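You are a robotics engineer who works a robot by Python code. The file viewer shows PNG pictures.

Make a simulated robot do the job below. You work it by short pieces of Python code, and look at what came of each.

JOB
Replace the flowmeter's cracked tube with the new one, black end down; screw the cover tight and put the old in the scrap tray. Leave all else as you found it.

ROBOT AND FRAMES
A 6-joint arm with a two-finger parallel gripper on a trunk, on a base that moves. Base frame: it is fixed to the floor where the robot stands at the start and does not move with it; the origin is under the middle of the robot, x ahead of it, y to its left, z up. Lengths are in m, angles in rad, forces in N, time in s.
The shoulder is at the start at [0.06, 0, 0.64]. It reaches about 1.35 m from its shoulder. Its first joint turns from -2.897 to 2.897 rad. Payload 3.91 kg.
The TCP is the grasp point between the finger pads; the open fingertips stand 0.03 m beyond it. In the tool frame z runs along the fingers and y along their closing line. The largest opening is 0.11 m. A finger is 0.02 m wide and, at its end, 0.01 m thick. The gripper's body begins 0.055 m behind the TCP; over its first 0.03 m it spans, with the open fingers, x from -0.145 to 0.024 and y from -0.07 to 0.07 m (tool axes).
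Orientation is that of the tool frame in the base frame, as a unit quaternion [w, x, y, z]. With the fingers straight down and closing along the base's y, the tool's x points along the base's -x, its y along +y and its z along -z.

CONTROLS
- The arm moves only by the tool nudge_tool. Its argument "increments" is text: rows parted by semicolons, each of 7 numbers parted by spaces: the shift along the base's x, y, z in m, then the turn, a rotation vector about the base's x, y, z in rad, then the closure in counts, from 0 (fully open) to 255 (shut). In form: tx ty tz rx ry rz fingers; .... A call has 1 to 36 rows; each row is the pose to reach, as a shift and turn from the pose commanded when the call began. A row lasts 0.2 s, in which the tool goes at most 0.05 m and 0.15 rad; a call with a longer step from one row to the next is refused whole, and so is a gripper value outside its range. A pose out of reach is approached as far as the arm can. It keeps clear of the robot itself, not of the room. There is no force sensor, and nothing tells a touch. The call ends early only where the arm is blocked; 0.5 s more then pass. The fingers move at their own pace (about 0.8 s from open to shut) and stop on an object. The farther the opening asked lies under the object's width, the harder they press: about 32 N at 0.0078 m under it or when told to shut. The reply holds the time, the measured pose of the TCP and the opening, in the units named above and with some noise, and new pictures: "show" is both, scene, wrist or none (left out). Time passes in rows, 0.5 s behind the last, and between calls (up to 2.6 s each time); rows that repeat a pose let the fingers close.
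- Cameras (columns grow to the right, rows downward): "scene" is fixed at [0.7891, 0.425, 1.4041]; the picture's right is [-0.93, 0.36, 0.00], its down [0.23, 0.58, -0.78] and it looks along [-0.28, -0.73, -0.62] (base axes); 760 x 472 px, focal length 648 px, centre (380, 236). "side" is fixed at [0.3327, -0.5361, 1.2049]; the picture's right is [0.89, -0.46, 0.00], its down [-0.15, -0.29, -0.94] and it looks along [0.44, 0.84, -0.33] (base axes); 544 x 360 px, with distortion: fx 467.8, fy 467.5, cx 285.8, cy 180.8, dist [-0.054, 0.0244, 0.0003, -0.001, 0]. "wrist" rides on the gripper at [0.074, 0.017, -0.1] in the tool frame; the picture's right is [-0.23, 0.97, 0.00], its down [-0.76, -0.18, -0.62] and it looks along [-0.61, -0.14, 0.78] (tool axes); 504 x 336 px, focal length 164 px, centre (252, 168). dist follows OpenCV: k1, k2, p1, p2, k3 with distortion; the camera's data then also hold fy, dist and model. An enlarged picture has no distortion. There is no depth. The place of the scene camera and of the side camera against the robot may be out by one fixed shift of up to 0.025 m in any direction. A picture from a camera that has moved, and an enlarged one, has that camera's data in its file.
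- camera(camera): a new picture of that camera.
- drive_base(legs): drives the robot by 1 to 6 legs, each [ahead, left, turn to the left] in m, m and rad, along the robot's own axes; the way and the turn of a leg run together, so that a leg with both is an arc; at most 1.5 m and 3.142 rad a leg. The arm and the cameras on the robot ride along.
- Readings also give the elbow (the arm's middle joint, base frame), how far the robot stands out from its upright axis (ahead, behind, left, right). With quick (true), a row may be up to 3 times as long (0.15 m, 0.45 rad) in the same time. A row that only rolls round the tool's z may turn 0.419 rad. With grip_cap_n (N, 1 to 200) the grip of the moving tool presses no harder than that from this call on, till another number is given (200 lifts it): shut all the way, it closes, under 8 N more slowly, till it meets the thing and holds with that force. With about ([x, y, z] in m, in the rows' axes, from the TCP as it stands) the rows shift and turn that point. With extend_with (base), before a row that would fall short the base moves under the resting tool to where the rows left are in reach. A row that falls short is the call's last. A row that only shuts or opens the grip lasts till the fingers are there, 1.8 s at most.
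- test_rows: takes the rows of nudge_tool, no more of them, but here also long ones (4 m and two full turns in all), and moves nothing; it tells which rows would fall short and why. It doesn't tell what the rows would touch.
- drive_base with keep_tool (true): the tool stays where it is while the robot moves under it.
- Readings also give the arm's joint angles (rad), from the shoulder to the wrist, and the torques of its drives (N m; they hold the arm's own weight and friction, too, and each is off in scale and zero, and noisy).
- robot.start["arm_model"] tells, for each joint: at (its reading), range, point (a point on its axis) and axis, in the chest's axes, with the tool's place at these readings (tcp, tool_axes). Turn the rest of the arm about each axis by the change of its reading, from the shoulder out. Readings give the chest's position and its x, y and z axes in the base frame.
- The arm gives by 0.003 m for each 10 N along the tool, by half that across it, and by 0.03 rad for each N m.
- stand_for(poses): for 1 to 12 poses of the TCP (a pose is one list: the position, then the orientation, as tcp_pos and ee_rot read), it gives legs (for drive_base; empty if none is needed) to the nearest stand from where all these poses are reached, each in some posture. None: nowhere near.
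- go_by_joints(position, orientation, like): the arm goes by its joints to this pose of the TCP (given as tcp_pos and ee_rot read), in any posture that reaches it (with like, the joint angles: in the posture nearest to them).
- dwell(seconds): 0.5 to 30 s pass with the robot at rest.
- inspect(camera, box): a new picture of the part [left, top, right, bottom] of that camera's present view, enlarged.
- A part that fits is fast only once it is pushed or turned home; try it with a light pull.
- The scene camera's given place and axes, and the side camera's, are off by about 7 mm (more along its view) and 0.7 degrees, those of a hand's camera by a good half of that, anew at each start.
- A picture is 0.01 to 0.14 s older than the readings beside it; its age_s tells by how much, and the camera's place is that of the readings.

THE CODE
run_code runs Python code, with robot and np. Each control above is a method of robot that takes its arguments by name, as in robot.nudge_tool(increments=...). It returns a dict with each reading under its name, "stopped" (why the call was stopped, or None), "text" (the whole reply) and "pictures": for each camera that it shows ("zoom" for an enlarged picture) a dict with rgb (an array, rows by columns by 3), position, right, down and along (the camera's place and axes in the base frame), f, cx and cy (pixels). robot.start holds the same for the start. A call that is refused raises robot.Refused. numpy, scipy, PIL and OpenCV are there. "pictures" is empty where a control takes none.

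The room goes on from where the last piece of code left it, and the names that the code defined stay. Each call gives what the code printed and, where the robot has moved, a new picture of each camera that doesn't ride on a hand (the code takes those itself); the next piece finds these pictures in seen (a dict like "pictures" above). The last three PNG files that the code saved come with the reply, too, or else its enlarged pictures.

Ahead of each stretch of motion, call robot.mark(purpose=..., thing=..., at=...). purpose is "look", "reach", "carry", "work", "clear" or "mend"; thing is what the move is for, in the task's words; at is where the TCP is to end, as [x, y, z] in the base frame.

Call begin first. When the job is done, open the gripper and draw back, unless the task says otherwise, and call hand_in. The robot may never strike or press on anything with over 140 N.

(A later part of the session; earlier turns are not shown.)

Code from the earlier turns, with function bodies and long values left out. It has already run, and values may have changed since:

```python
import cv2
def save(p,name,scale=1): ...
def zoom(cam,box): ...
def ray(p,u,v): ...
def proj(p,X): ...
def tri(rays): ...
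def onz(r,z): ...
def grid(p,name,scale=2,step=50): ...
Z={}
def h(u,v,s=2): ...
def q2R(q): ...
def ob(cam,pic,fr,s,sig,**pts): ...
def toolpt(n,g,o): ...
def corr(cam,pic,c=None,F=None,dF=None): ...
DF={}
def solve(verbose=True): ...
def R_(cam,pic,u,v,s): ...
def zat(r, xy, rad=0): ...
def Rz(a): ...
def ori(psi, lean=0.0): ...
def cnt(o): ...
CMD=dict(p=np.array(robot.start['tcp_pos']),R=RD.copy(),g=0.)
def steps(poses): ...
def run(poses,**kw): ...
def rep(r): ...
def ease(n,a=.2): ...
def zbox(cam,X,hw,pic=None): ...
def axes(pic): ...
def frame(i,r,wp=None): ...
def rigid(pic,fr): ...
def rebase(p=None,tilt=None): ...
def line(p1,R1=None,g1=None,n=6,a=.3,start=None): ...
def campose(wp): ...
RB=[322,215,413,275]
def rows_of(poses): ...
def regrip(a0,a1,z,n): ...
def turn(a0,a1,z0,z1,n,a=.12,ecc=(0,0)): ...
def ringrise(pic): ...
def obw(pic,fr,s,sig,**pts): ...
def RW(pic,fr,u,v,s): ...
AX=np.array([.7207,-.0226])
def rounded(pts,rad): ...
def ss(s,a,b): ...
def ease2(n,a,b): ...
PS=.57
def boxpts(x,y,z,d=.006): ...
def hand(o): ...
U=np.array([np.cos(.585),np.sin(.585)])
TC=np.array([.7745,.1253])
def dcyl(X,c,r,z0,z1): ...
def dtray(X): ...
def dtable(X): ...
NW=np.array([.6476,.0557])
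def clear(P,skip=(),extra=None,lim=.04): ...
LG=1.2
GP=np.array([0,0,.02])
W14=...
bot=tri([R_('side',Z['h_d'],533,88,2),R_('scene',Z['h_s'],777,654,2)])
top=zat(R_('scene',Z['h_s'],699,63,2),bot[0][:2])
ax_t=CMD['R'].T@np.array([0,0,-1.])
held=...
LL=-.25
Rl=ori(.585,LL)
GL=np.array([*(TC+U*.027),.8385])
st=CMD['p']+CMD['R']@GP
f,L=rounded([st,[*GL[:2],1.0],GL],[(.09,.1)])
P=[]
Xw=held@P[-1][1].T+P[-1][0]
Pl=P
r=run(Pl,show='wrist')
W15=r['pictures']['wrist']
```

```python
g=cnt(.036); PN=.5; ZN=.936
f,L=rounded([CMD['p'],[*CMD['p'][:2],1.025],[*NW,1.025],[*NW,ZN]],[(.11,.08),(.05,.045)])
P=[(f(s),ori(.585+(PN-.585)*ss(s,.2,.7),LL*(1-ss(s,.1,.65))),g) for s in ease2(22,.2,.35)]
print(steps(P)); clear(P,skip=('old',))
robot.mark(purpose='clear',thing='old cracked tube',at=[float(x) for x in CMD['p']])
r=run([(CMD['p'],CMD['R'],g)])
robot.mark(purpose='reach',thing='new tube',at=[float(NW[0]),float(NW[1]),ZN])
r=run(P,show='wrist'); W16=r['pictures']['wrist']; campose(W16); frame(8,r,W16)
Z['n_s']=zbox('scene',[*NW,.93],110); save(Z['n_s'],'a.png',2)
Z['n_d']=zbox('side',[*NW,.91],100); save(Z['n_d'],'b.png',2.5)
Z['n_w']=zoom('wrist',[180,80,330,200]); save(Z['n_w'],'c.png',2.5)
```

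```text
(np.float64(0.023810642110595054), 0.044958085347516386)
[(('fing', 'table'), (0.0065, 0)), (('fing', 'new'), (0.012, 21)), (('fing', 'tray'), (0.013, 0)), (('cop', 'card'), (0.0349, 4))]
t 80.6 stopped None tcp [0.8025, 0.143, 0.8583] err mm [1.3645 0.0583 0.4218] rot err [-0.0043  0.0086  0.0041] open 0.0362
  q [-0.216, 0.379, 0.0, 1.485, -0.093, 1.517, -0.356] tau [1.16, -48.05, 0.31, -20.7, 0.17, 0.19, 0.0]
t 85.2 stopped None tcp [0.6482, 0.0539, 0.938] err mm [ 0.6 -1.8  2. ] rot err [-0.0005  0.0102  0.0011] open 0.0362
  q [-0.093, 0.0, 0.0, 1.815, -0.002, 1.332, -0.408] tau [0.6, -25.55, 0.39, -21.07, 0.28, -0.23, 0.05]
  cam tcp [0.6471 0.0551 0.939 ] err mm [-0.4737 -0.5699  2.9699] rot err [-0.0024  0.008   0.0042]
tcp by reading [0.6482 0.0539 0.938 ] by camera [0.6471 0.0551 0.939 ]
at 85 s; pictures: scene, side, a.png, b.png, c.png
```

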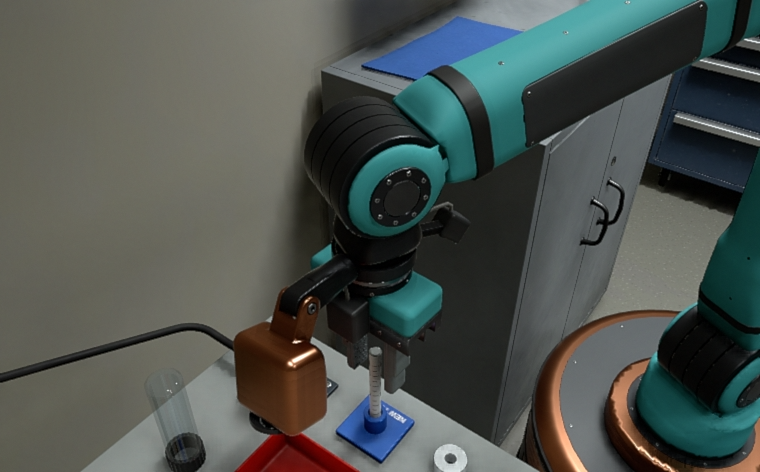

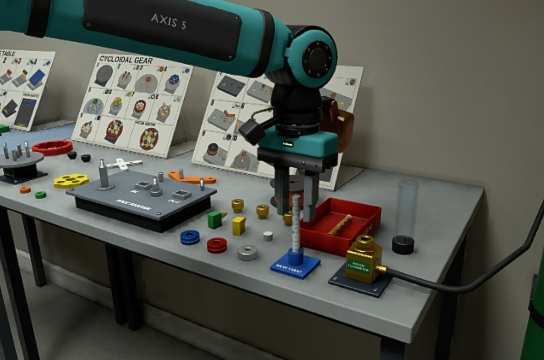

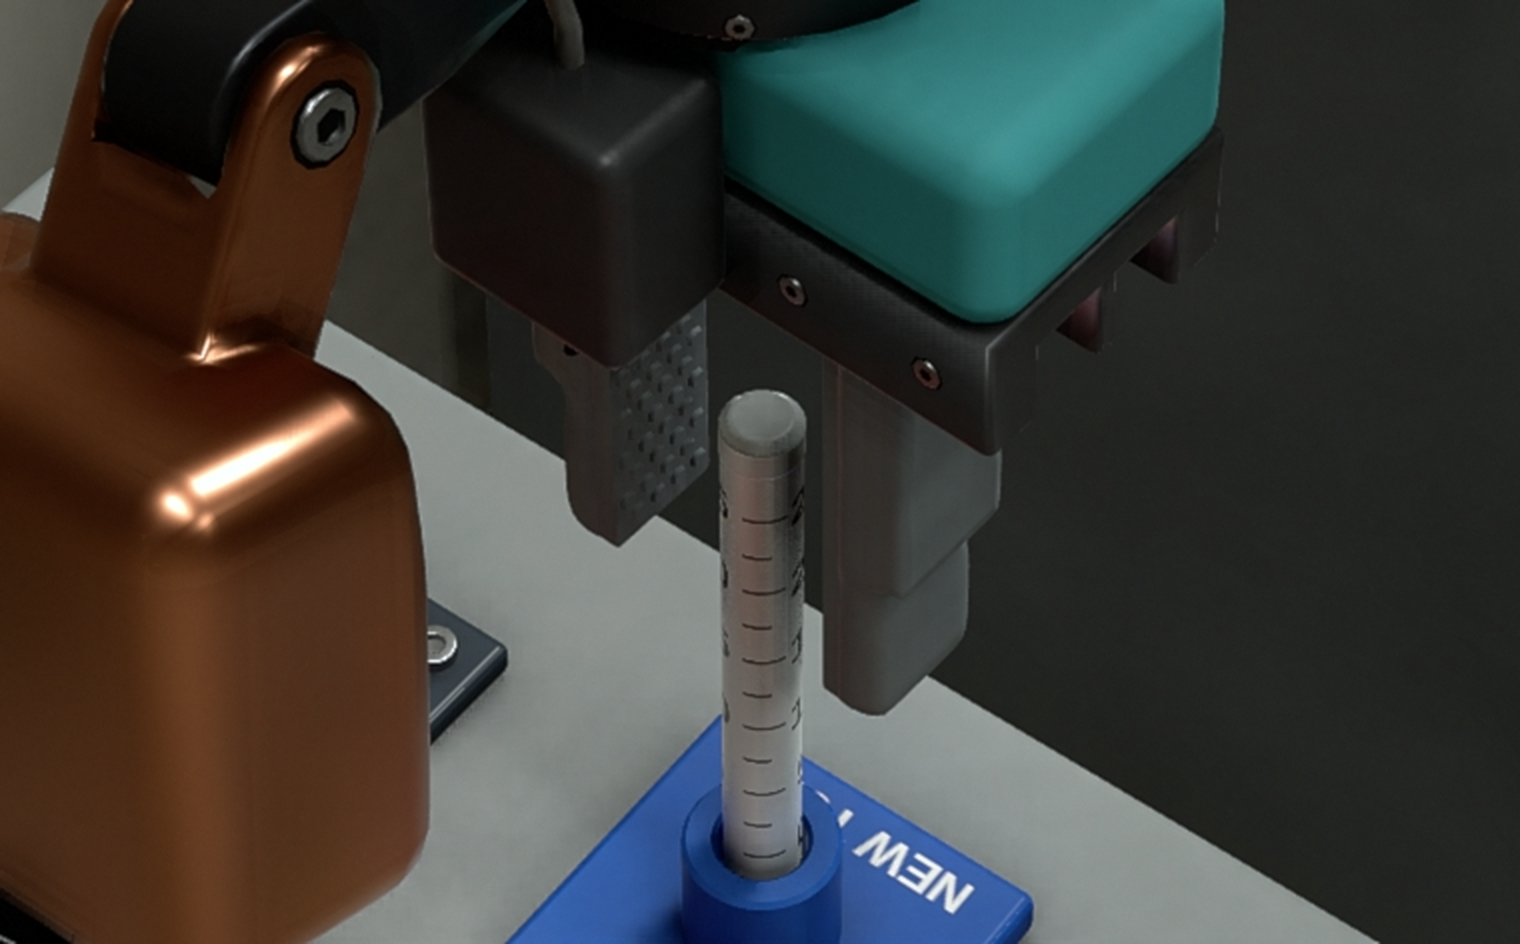

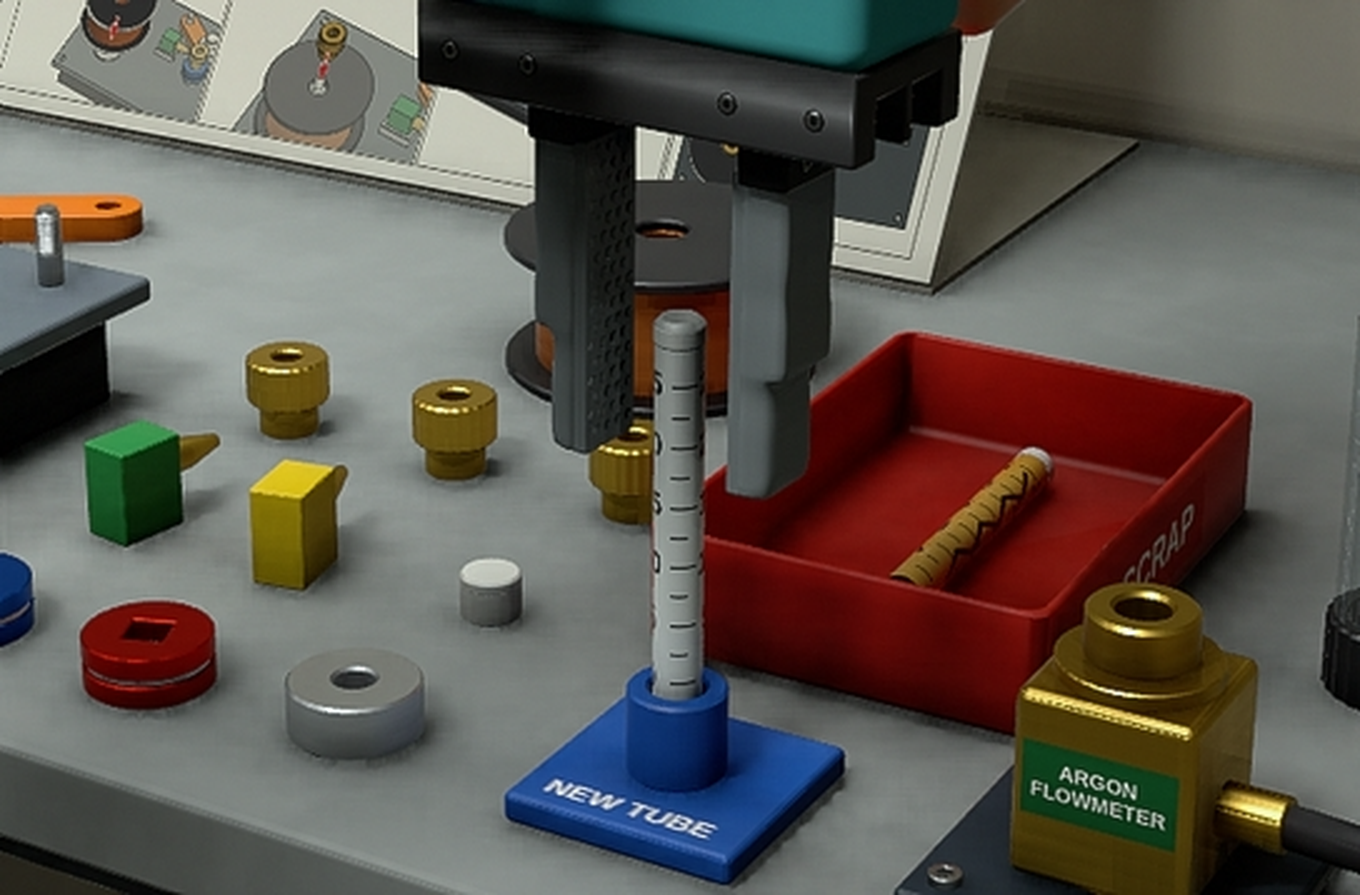

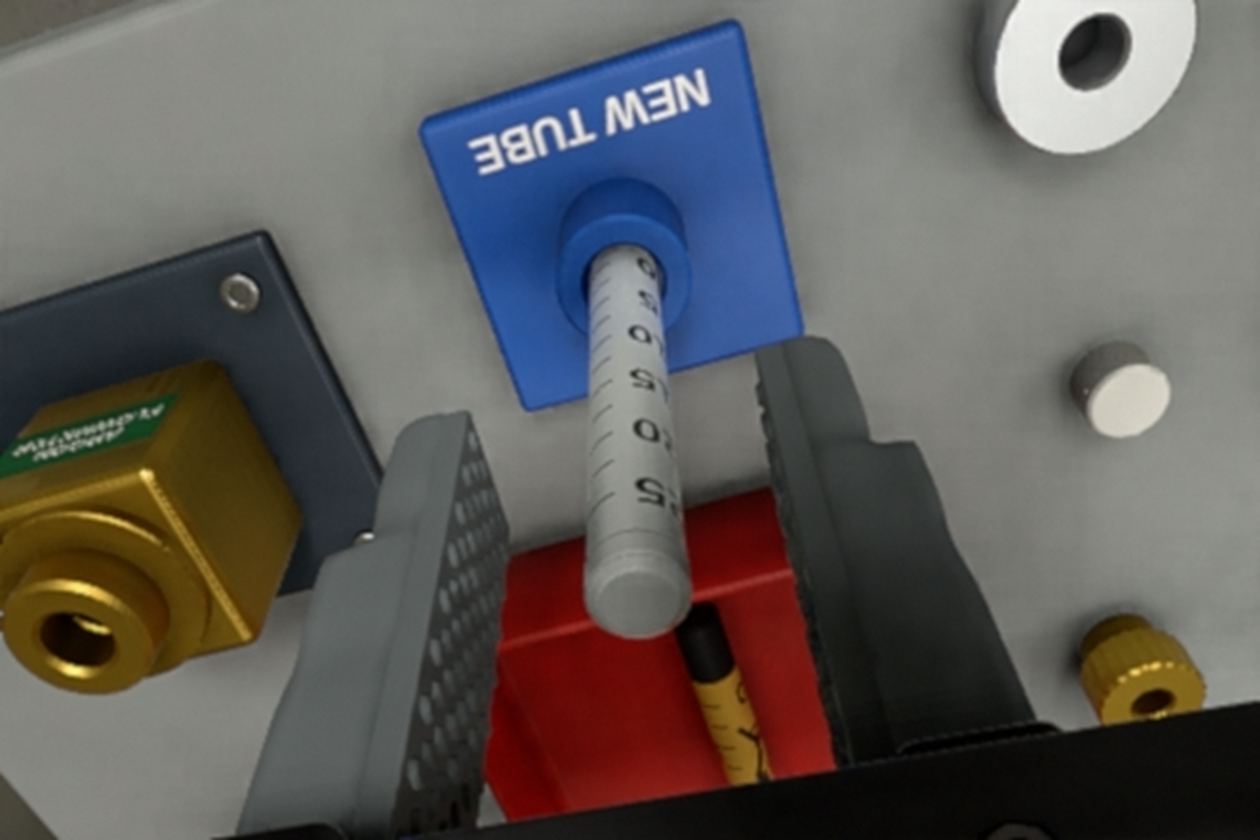

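```python
r=run([(CMD['p'],CMD['R'],255)],grip_cap_n=15)
print(r['opening'])
if .008<r['opening']<.014:
    robot.mark(purpose='carry',thing='new tube',at=[float(AX[0]),float(AX[1]),.9825])
    f,L=rounded([CMD['p'],[*NW,1.022],[*AX,1.022],[*AX,1.003]],[(.05,.04),(.03,.015)])
    P=[(f(s),ori(PN+(.35-PN)*ss(s,.25,.9)),255) for s in ease2(17,.3,.4)]
    heldn=np.array([[.006*np.cos(a),.006*np.sin(a),t] for t in np.linspace(0,.1095,20) for a in np.linspace(0,2*np.pi,8,endpoint=False)])
    print(steps(P)); clear(P[4:],skip=('old','new'),extra=heldn)
    r=run(P,show='wrist'); W17=r['pictures']['wrist']; campose(W17); frame(9,r,W17)
    Z['i_s']=zbox('scene',[*AX,.905],64); save(Z['i_s'],'a.png',2)
    Z['i_d']=zbox('side',[*AX,.905],46); save(Z['i_d'],'b.png',2.5)
    Z['i_w']=zoom('wrist',[205,75,295,135]); save(Z['i_w'],'c.png',2.5)
```

```text
t 86.7 stopped None tcp [0.6484, 0.054, 0.938] err mm [ 0.8 -1.7  2. ] rot err [-0.0015  0.0058  0.0011] open 0.0115
  q [-0.094, 0.0, 0.0, 1.817, 0.0, 1.328, -0.408] tau [0.98, -25.2, 0.26, -21.01, 0.27, -0.22, 0.05]
0.0115
(np.float64(0.016982065258152695), 0.03072777850762299)
[(('held', 'meter'), (0.0055, 12)), (('held', 'hold'), (0.0181, 0))]
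t 91.1 stopped None tcp [0.7212, -0.0239, 1.0034] err mm [ 0.5 -1.3  0.4] rot err [0.     0.     0.0017] open 0.011
  q [0.037, 0.106, 0.0, 1.573, 0.002, 1.461, -0.389] tau [0.41, -32.17, 0.27, -21.03, 0.22, -0.27, 0.07]
  cam tcp [ 0.7216 -0.0232  1.0043] err mm [ 0.8504 -0.636   1.2929] rot err [-0.0015  0.0026  0.005 ]
tcp by reading [ 0.7212 -0.0239  1.0034] by camera [ 0.7216 -0.0232  1.0043]
at 91 s; pictures: scene, side, a.png, b.png, c.png
```

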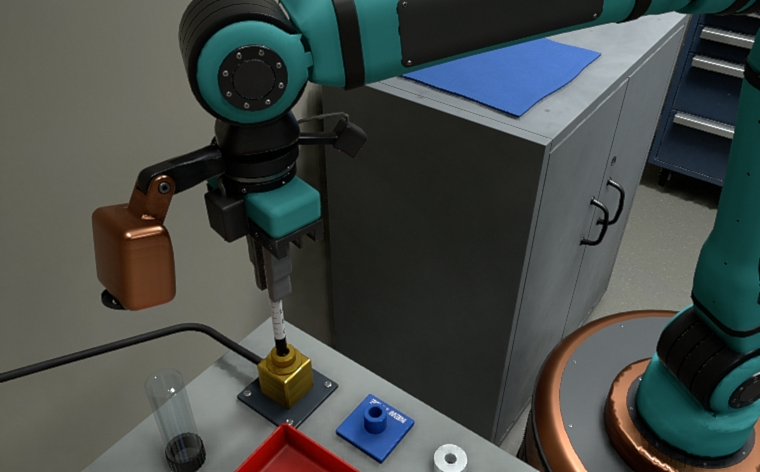

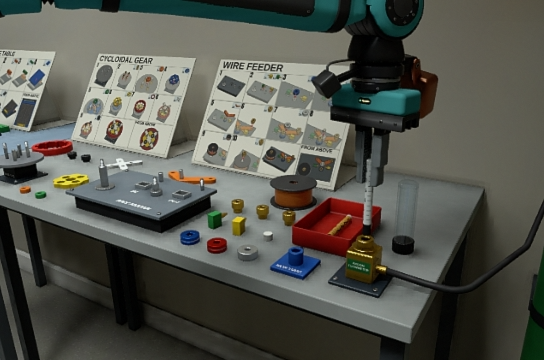

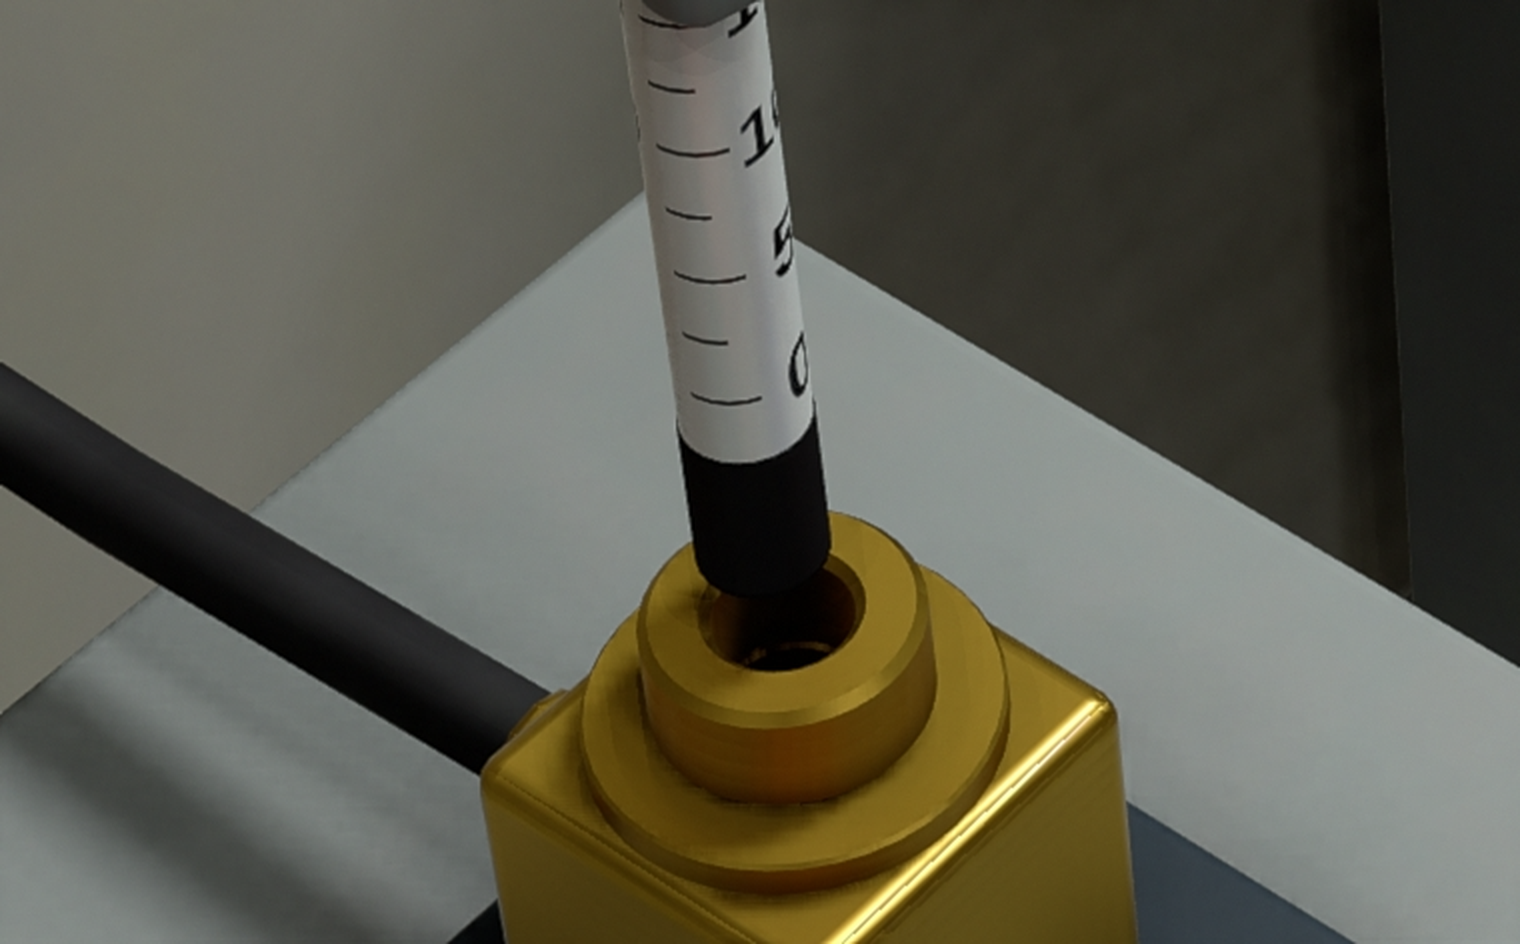

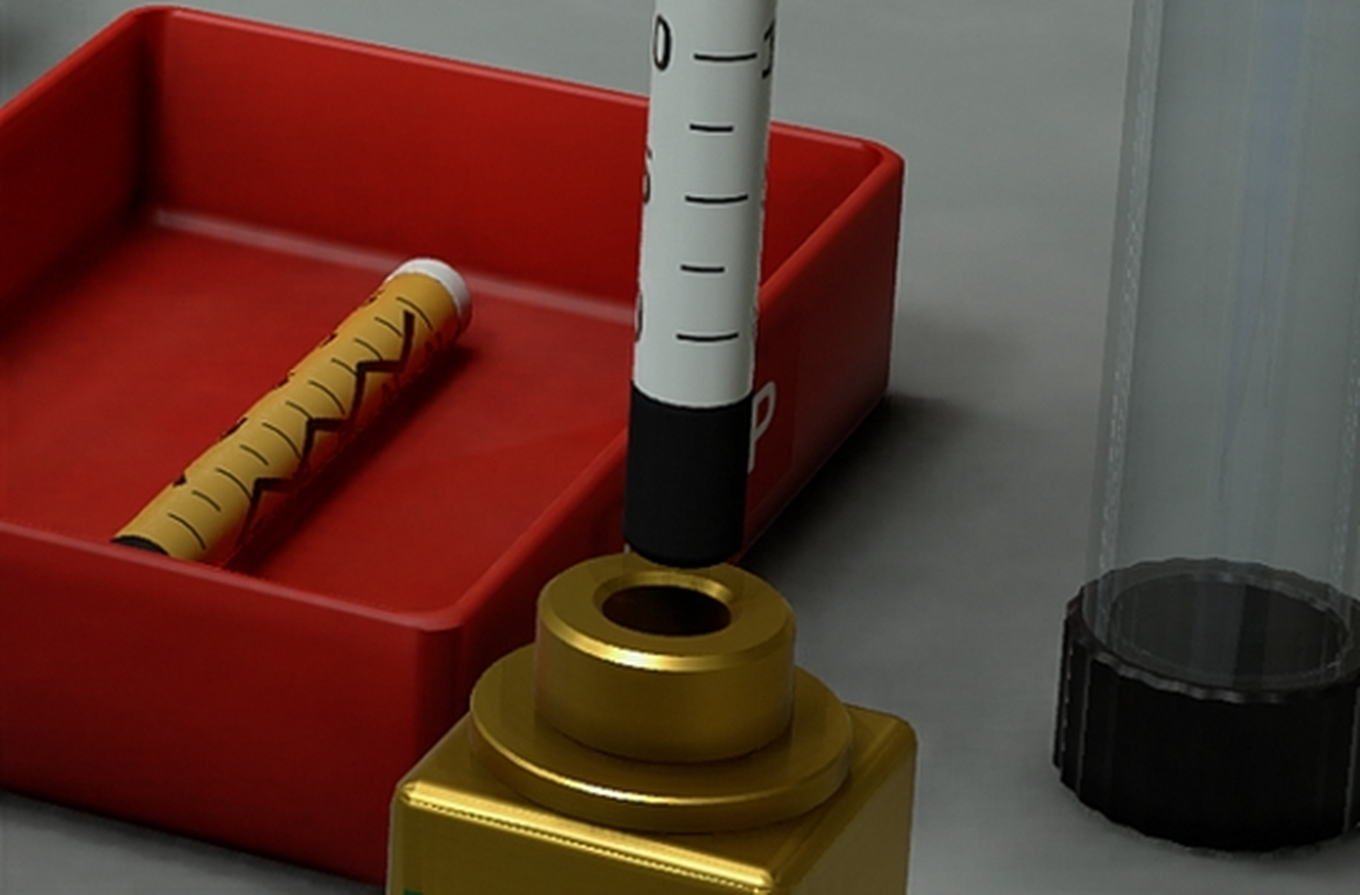

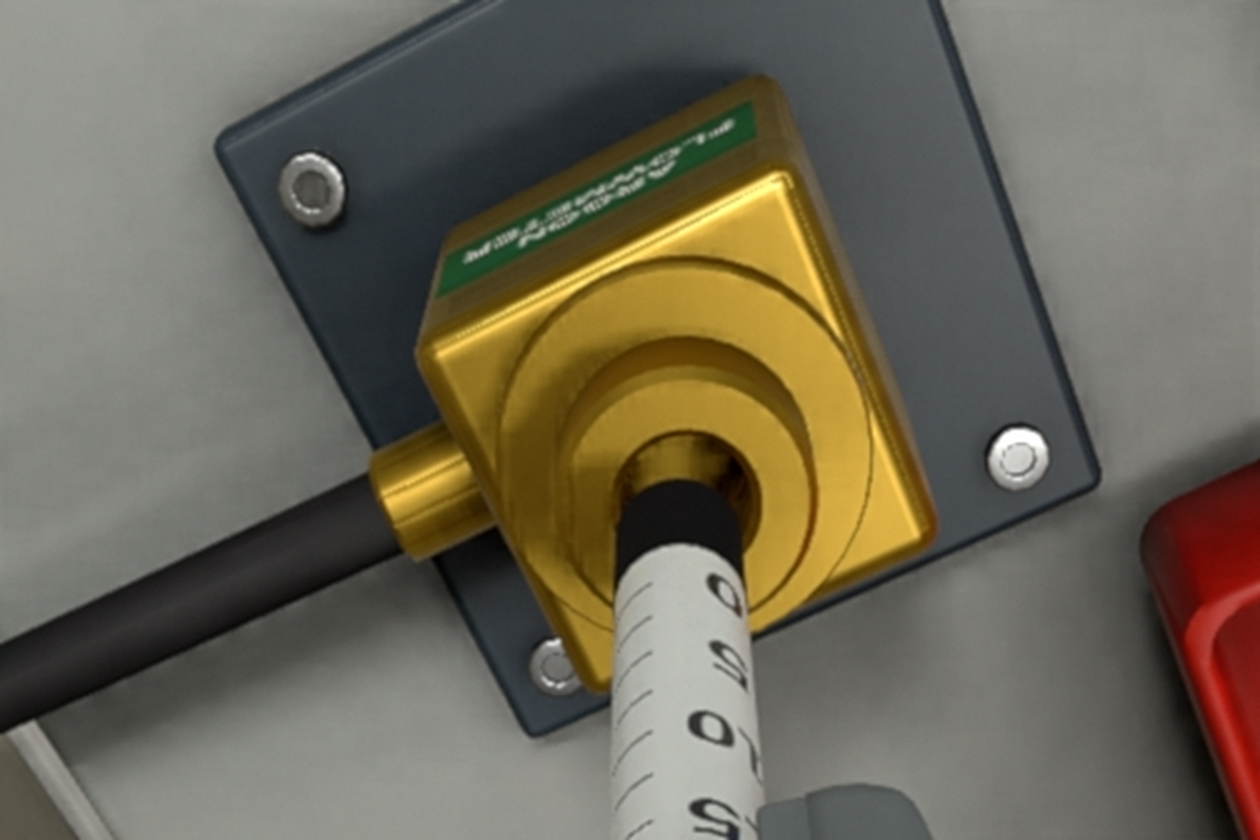

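```python
DF[9]=np.zeros(6)
def edge_center(pic,v,u0,u1,ch=2):
    a=cv2.GaussianBlur(pic['rgb'].astype(float),(0,0),.7)[v-2:v+3].mean(0)
    g=np.linalg.norm(np.gradient(a,axis=0),axis=1); out=[]
    for u in (u0,u1):
        u=int(round(u)); i=u-3+int(np.argmax(g[u-3:u+4])); wv=g[i-1:i+2]; out.append((wv*np.arange(i-1,i+2)).sum()/wv.sum()+.5)
    return np.array(out)
sk=[R_('side',Z['i_d'],665.5,602,2.5),R_('scene',Z['i_s'],782,607,2),RW(Z['i_w'],9,688,502,2.5)]
print('socket',tri(sk[:2]),tri(sk))
bw=[R_('side',Z['i_d'],693,386,2.5),R_('scene',Z['i_s'],746.5,414,2),RW(Z['i_w'],9,681,607,2.5)]
print('black/white',tri(bw[:2]),tri(bw))
print('foot',tri([R_('side',Z['i_d'],684.5,533,2.5),R_('scene',Z['i_s'],762,546,2)]))
S=tri(sk[:2])[0]
for cam,pic,s,rows in [('side',Z['i_d'],2.5,[(20,654,776),(250,640,762),(450,629,750),(510,625,746)]),('scene',Z['i_s'],2,[(60,628,772),(300,662,804),(470,684,823),(500,688,826)])]:
    for v,a,b in rows:
        vv=int(v/s); e=edge_center(pic,vv,a/s,b/s); print(cam,e*s,zat(ray(corr(cam,pic),e.mean(),vv+.5),S[:2]))
print('wrist',zat(sk[2],S[:2]),zat(bw[2],S[:2]))
for r_ in sk: print(r_[1])
```

```text
socket (array([ 0.7207, -0.0225,  0.8876]), [7.222424272220054e-05, 7.222424272201625e-05]) (array([ 0.7205, -0.0226,  0.8876]), [8.79801259674379e-05, 0.0002102985028456948, 0.00025820617587463183])
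black/white (array([ 0.7215, -0.0236,  0.9115]), [3.815241023000123e-05, 3.815241023005206e-05]) (array([ 0.7215, -0.0235,  0.9115]), [9.35419746275854e-05, 3.6802660611345437e-05, 0.00010337259812615317])
foot (array([ 0.7217, -0.0232,  0.8953]), [9.36051453918153e-05, 9.360514539177305e-05])
side [656.3103 775.9281] (0.9503, 0.0013)
side [640.7197 761.796 ] (0.926, 0.0013)
side [626.4358 748.8513] (0.9043, 0.0011)
side [623.7472 744.2501] (0.8978, 0.0011)
scene [626.1986 771.0313] (0.9548, -0.0011)
scene [661.0837 800.5552] (0.9264, -0.001)
scene [682.9806 822.9835] (0.9054, -0.001)
scene [687.0719 826.8522] (0.9016, -0.001)
wrist (0.8863, -0.0) (0.913, 0.001)
[ 0.5546  0.7082 -0.4369]
[-0.1028 -0.6641 -0.7406]
[ 0.3182  0.0581 -0.9462]
at 91 s; pictures: none, as the robot has not moved
```

```python
p0=CMD['p'].copy(); d=np.array([-.001,.001,0])
P=[(p0+d*min(1,(i+1)/2)+[0,0,-z],CMD['R'],255) for i,z in enumerate([.0015,.004,.007,.010,.0135,.017,.020,.0225,.024,.0245])]
r=run(P,show='wrist'); W18=r['pictures']['wrist']; campose(W18)
Z['j_d']=zoom('side',RB); Z['j_s']=zbox('scene',[*AX,.89],64)
save(np.hstack([Z['sock_d']['rgb'][:,130:420],Z['j_d']['rgb'][:,130:420]]),'a.png',2.5)
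save(np.hstack([Z['sock_s']['rgb'][:,200:560],Z['j_s']['rgb'][:,200:560]]),'b.png',2)
```

```text
t 93.6 stopped None tcp [0.7206, -0.0213, 0.9814] err mm [0.9 0.3 2.9] rot err [-0.0043  0.0013  0.004 ] open 0.011
  q [0.031, 0.106, 0.0, 1.613, -0.005, 1.421, -0.382] tau [0.1, -27.44, 0.3, -16.45, 0.48, 0.12, 0.05]
  cam tcp [ 0.7195 -0.021   0.9813] err mm [-0.1963  0.6222  2.7734] rot err [-0.007   0.0022  0.0038]
at 94 s; pictures: scene, side, a.png, b.png
```

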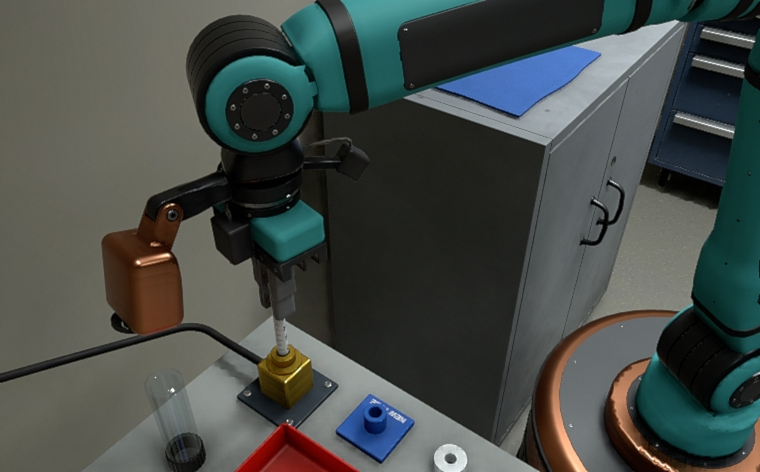

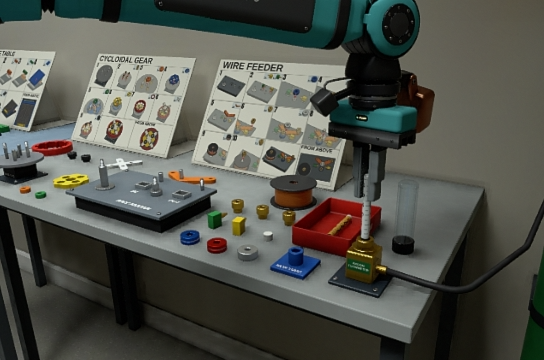

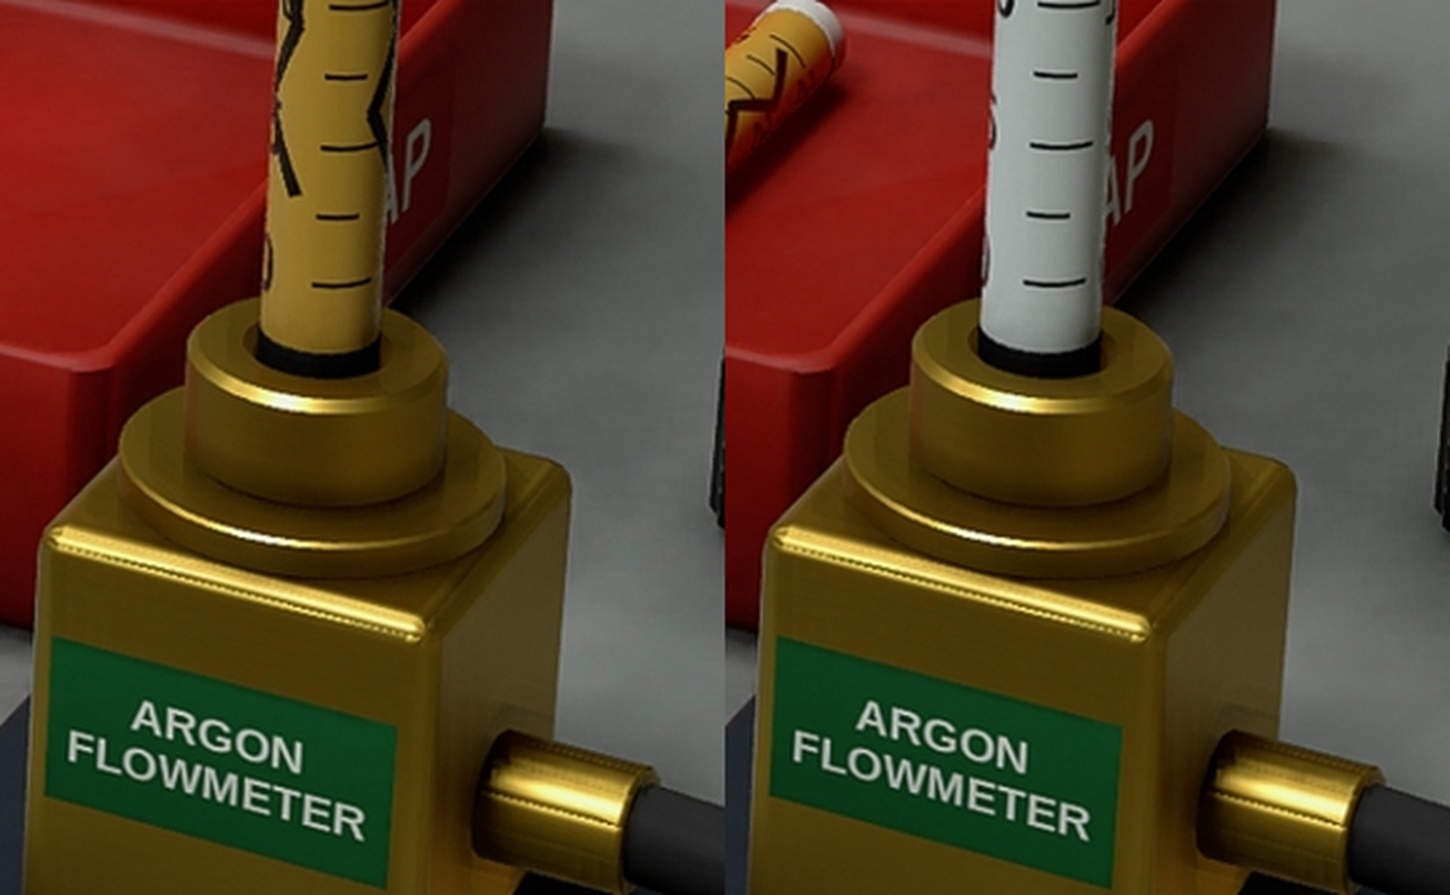

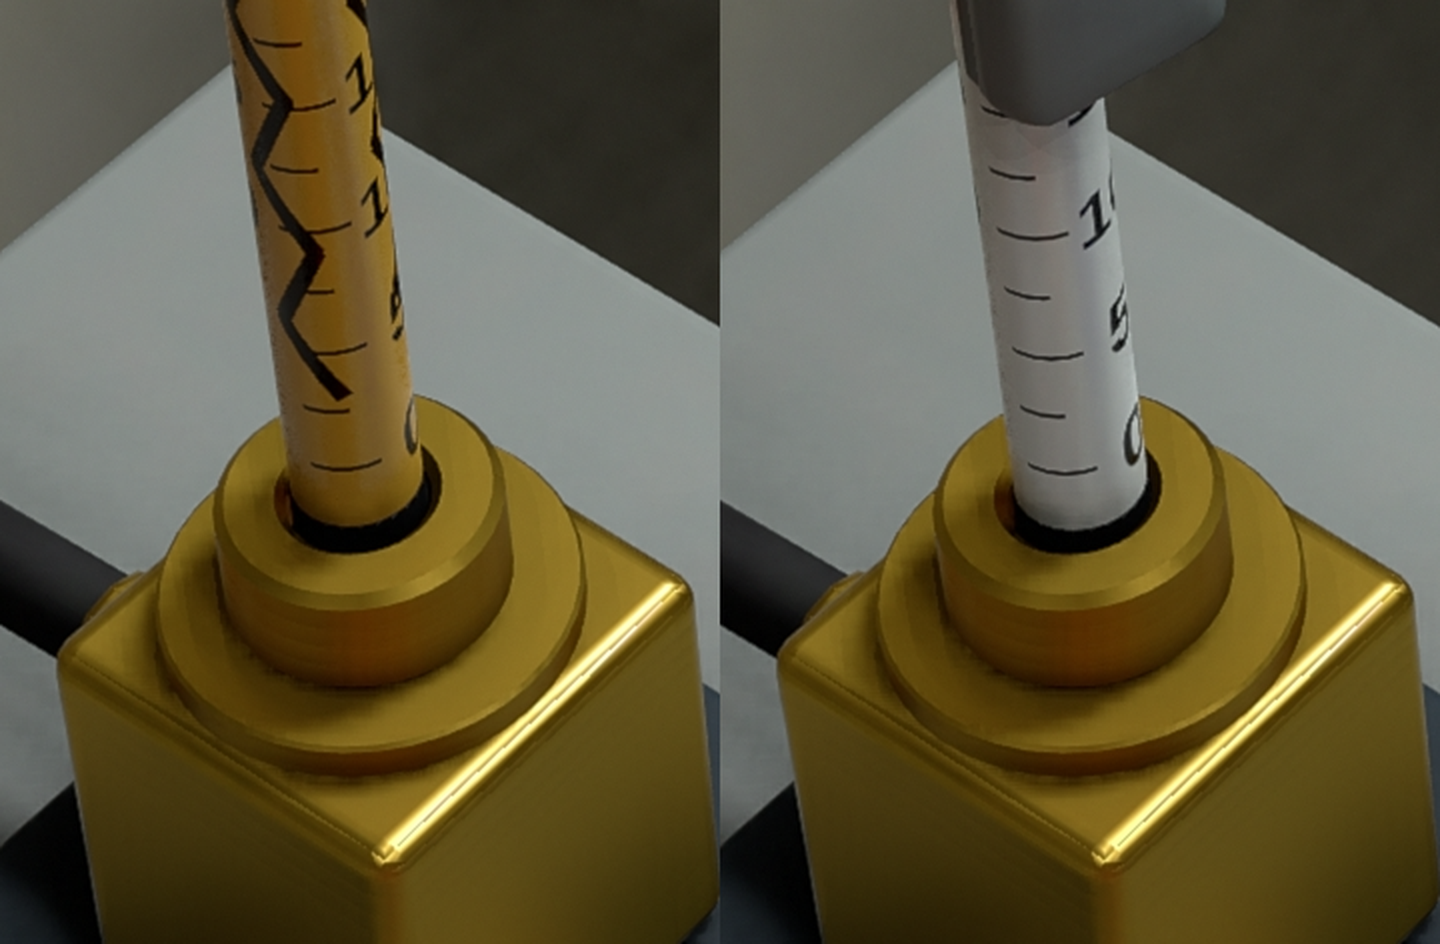

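```python
Z['c_s']=zoom('scene',[100,362,277,472]); save(Z['c_s'],'a.png',2)
Z['c_d']=zoom('side',[345,172,475,260]); save(Z['c_d'],'b.png',2.5)
```

```text
at 94 s; pictures: a.png, b.png
```

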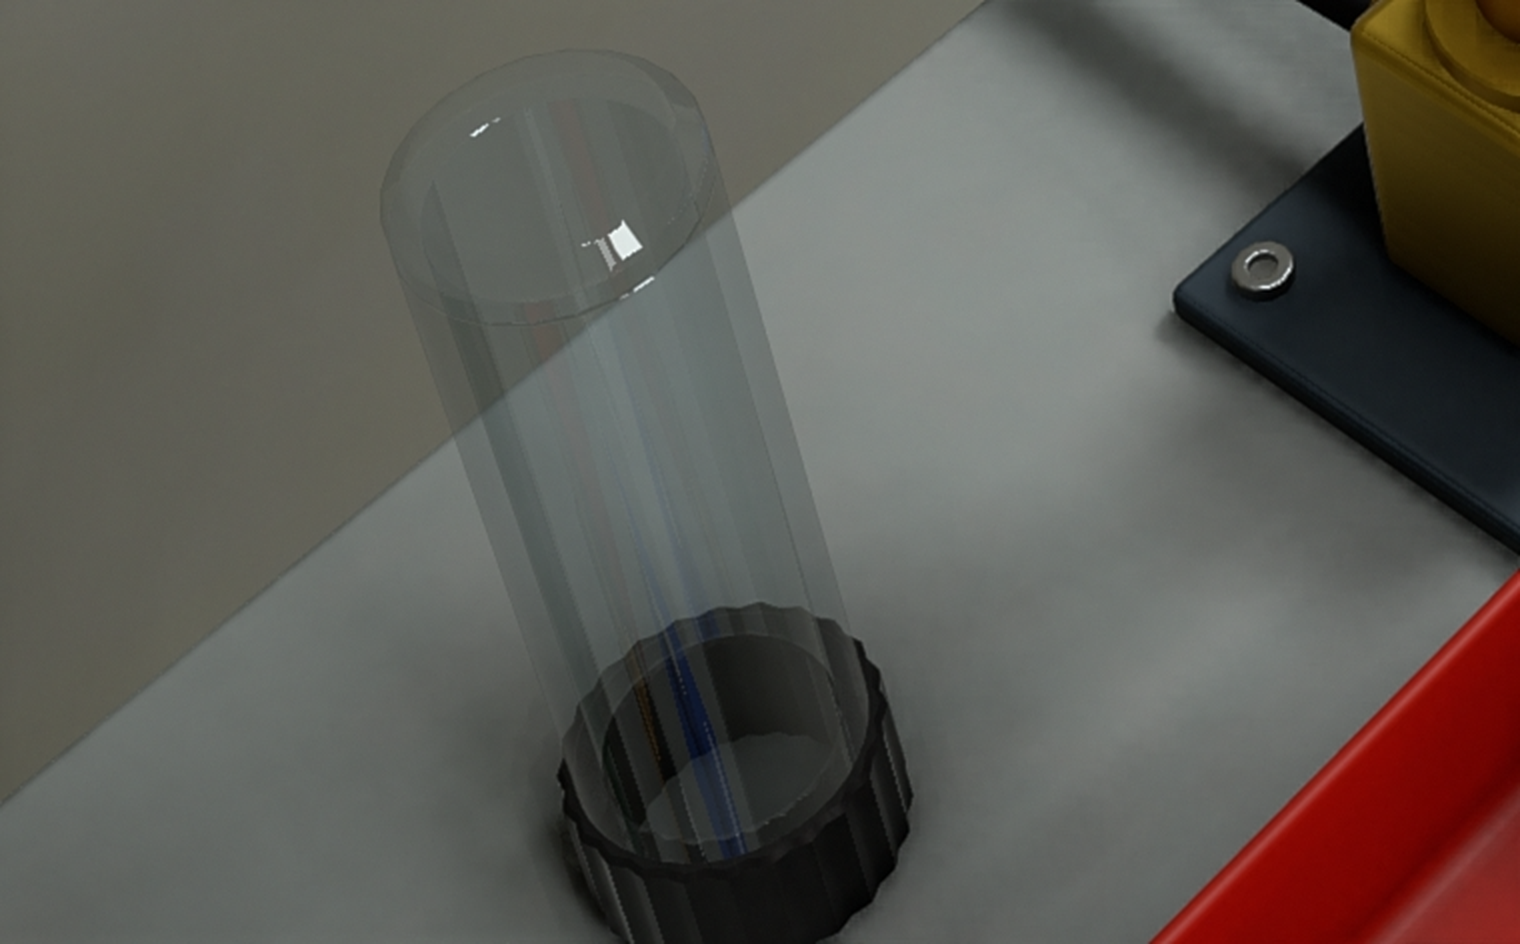

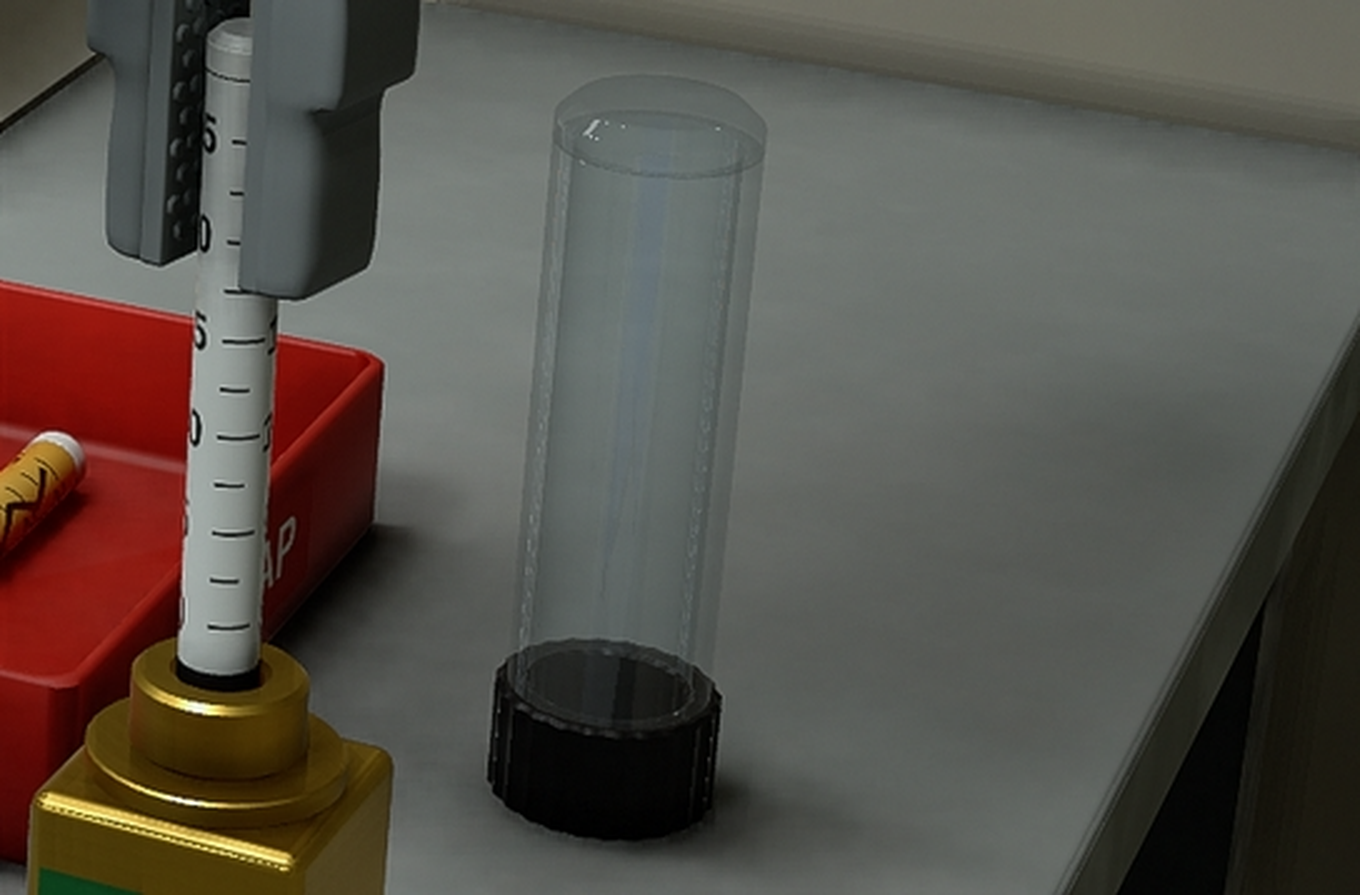

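```python
c1=tri([R_('scene',Z['c_s'],721,738,2),R_('side',Z['c_d'],608,686,2.5)]); c2=tri([R_('scene',Z['c_s'],549,193,2),R_('side',Z['c_d'],660,131,2.5)]); print(c1,c2)
CV=(c1[0][:2]+c2[0][:2])/2; print(CV)
assert np.linalg.norm(CV-[.836,.021])<.004
PC=2.0; ZC=.9195
p0=CMD['p']+[0,0,.002]
f,L=rounded([p0,[*p0[:2],1.05],[*CV,1.05],[*CV,ZC]],[(.03,.03),(.07,.06)])
P=[]
for s in ease2(22,.2,.35):
    P.append((f(s),ori(.35+(PC-.35)*np.clip((s-.03)/.92,0,1)),cnt(.036+.022*ss(s,0,.3))))
print(steps(P)); clear(P,skip=('new',))
assert steps(P)[1]<.15
robot.mark(purpose='clear',thing='new tube',at=[float(x) for x in p0])
r=run([(p0,CMD['R'],cnt(.036))])
robot.mark(purpose='reach',thing='cover',at=[float(CV[0]),float(CV[1]),ZC])
r=run(P,show='wrist'); W19=r['pictures']['wrist']; campose(W19); frame(10,r,W19)
Z['k_d']=zbox('side',[(AX[0]+CV[0])/2,0,.91],100); save(Z['k_d'],'b.png',2.5)
Z['k_w']=zoom('wrist',[170,70,330,200]); save(Z['k_w'],'c.png',2.5)
```

```text
(array([0.8361, 0.0213, 0.8389]), [3.067388178389176e-05, 3.067388178398764e-05]) (array([0.8364, 0.0217, 0.9371]), [0.00031634447869823354, 0.0003163444786984996])
[0.8363 0.0215]
(np.float64(0.01809224867482636), 0.11244377811094466)
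[(('fing', 'old'), (0.0107, 0)), (('fing', 'cover'), (0.012, 21)), (('rail', 'cover'), (0.0355, 21)), (('blk', 'cover'), (0.0362, 21))]
t 94.2 stopped None tcp [0.7187, -0.0205, 0.979] err mm [-1.   1.1 -1.5] rot err [-0.0046  0.0032  0.004 ] open 0.0362
  q [0.03, 0.105, 0.0, 1.618, -0.005, 1.419, -0.38] tau [1.27, -32.48, 0.32, -21.55, 0.3, -0.13, -0.02]
t 99.0 stopped None tcp [0.8358, 0.0211, 0.9192] err mm [-0.4665 -0.3854 -0.3   ] rot err [-0.0061  0.0016 -0.0017] open 0.0583
  q [-0.028, 0.314, 0.0, 1.454, -0.005, 1.374, -1.969] tau [1.25, -44.83, 0.51, -20.78, 0.29, -0.06, -0.03]
  cam tcp [0.8359 0.0212 0.9201] err mm [-0.3905 -0.3085  0.6383] rot err [-0.005   0.0004  0.0004]
tcp by reading [0.8358 0.0211 0.9192] by camera [0.8359 0.0212 0.9201]
at 99 s; pictures: scene, side, b.png, c.png
```

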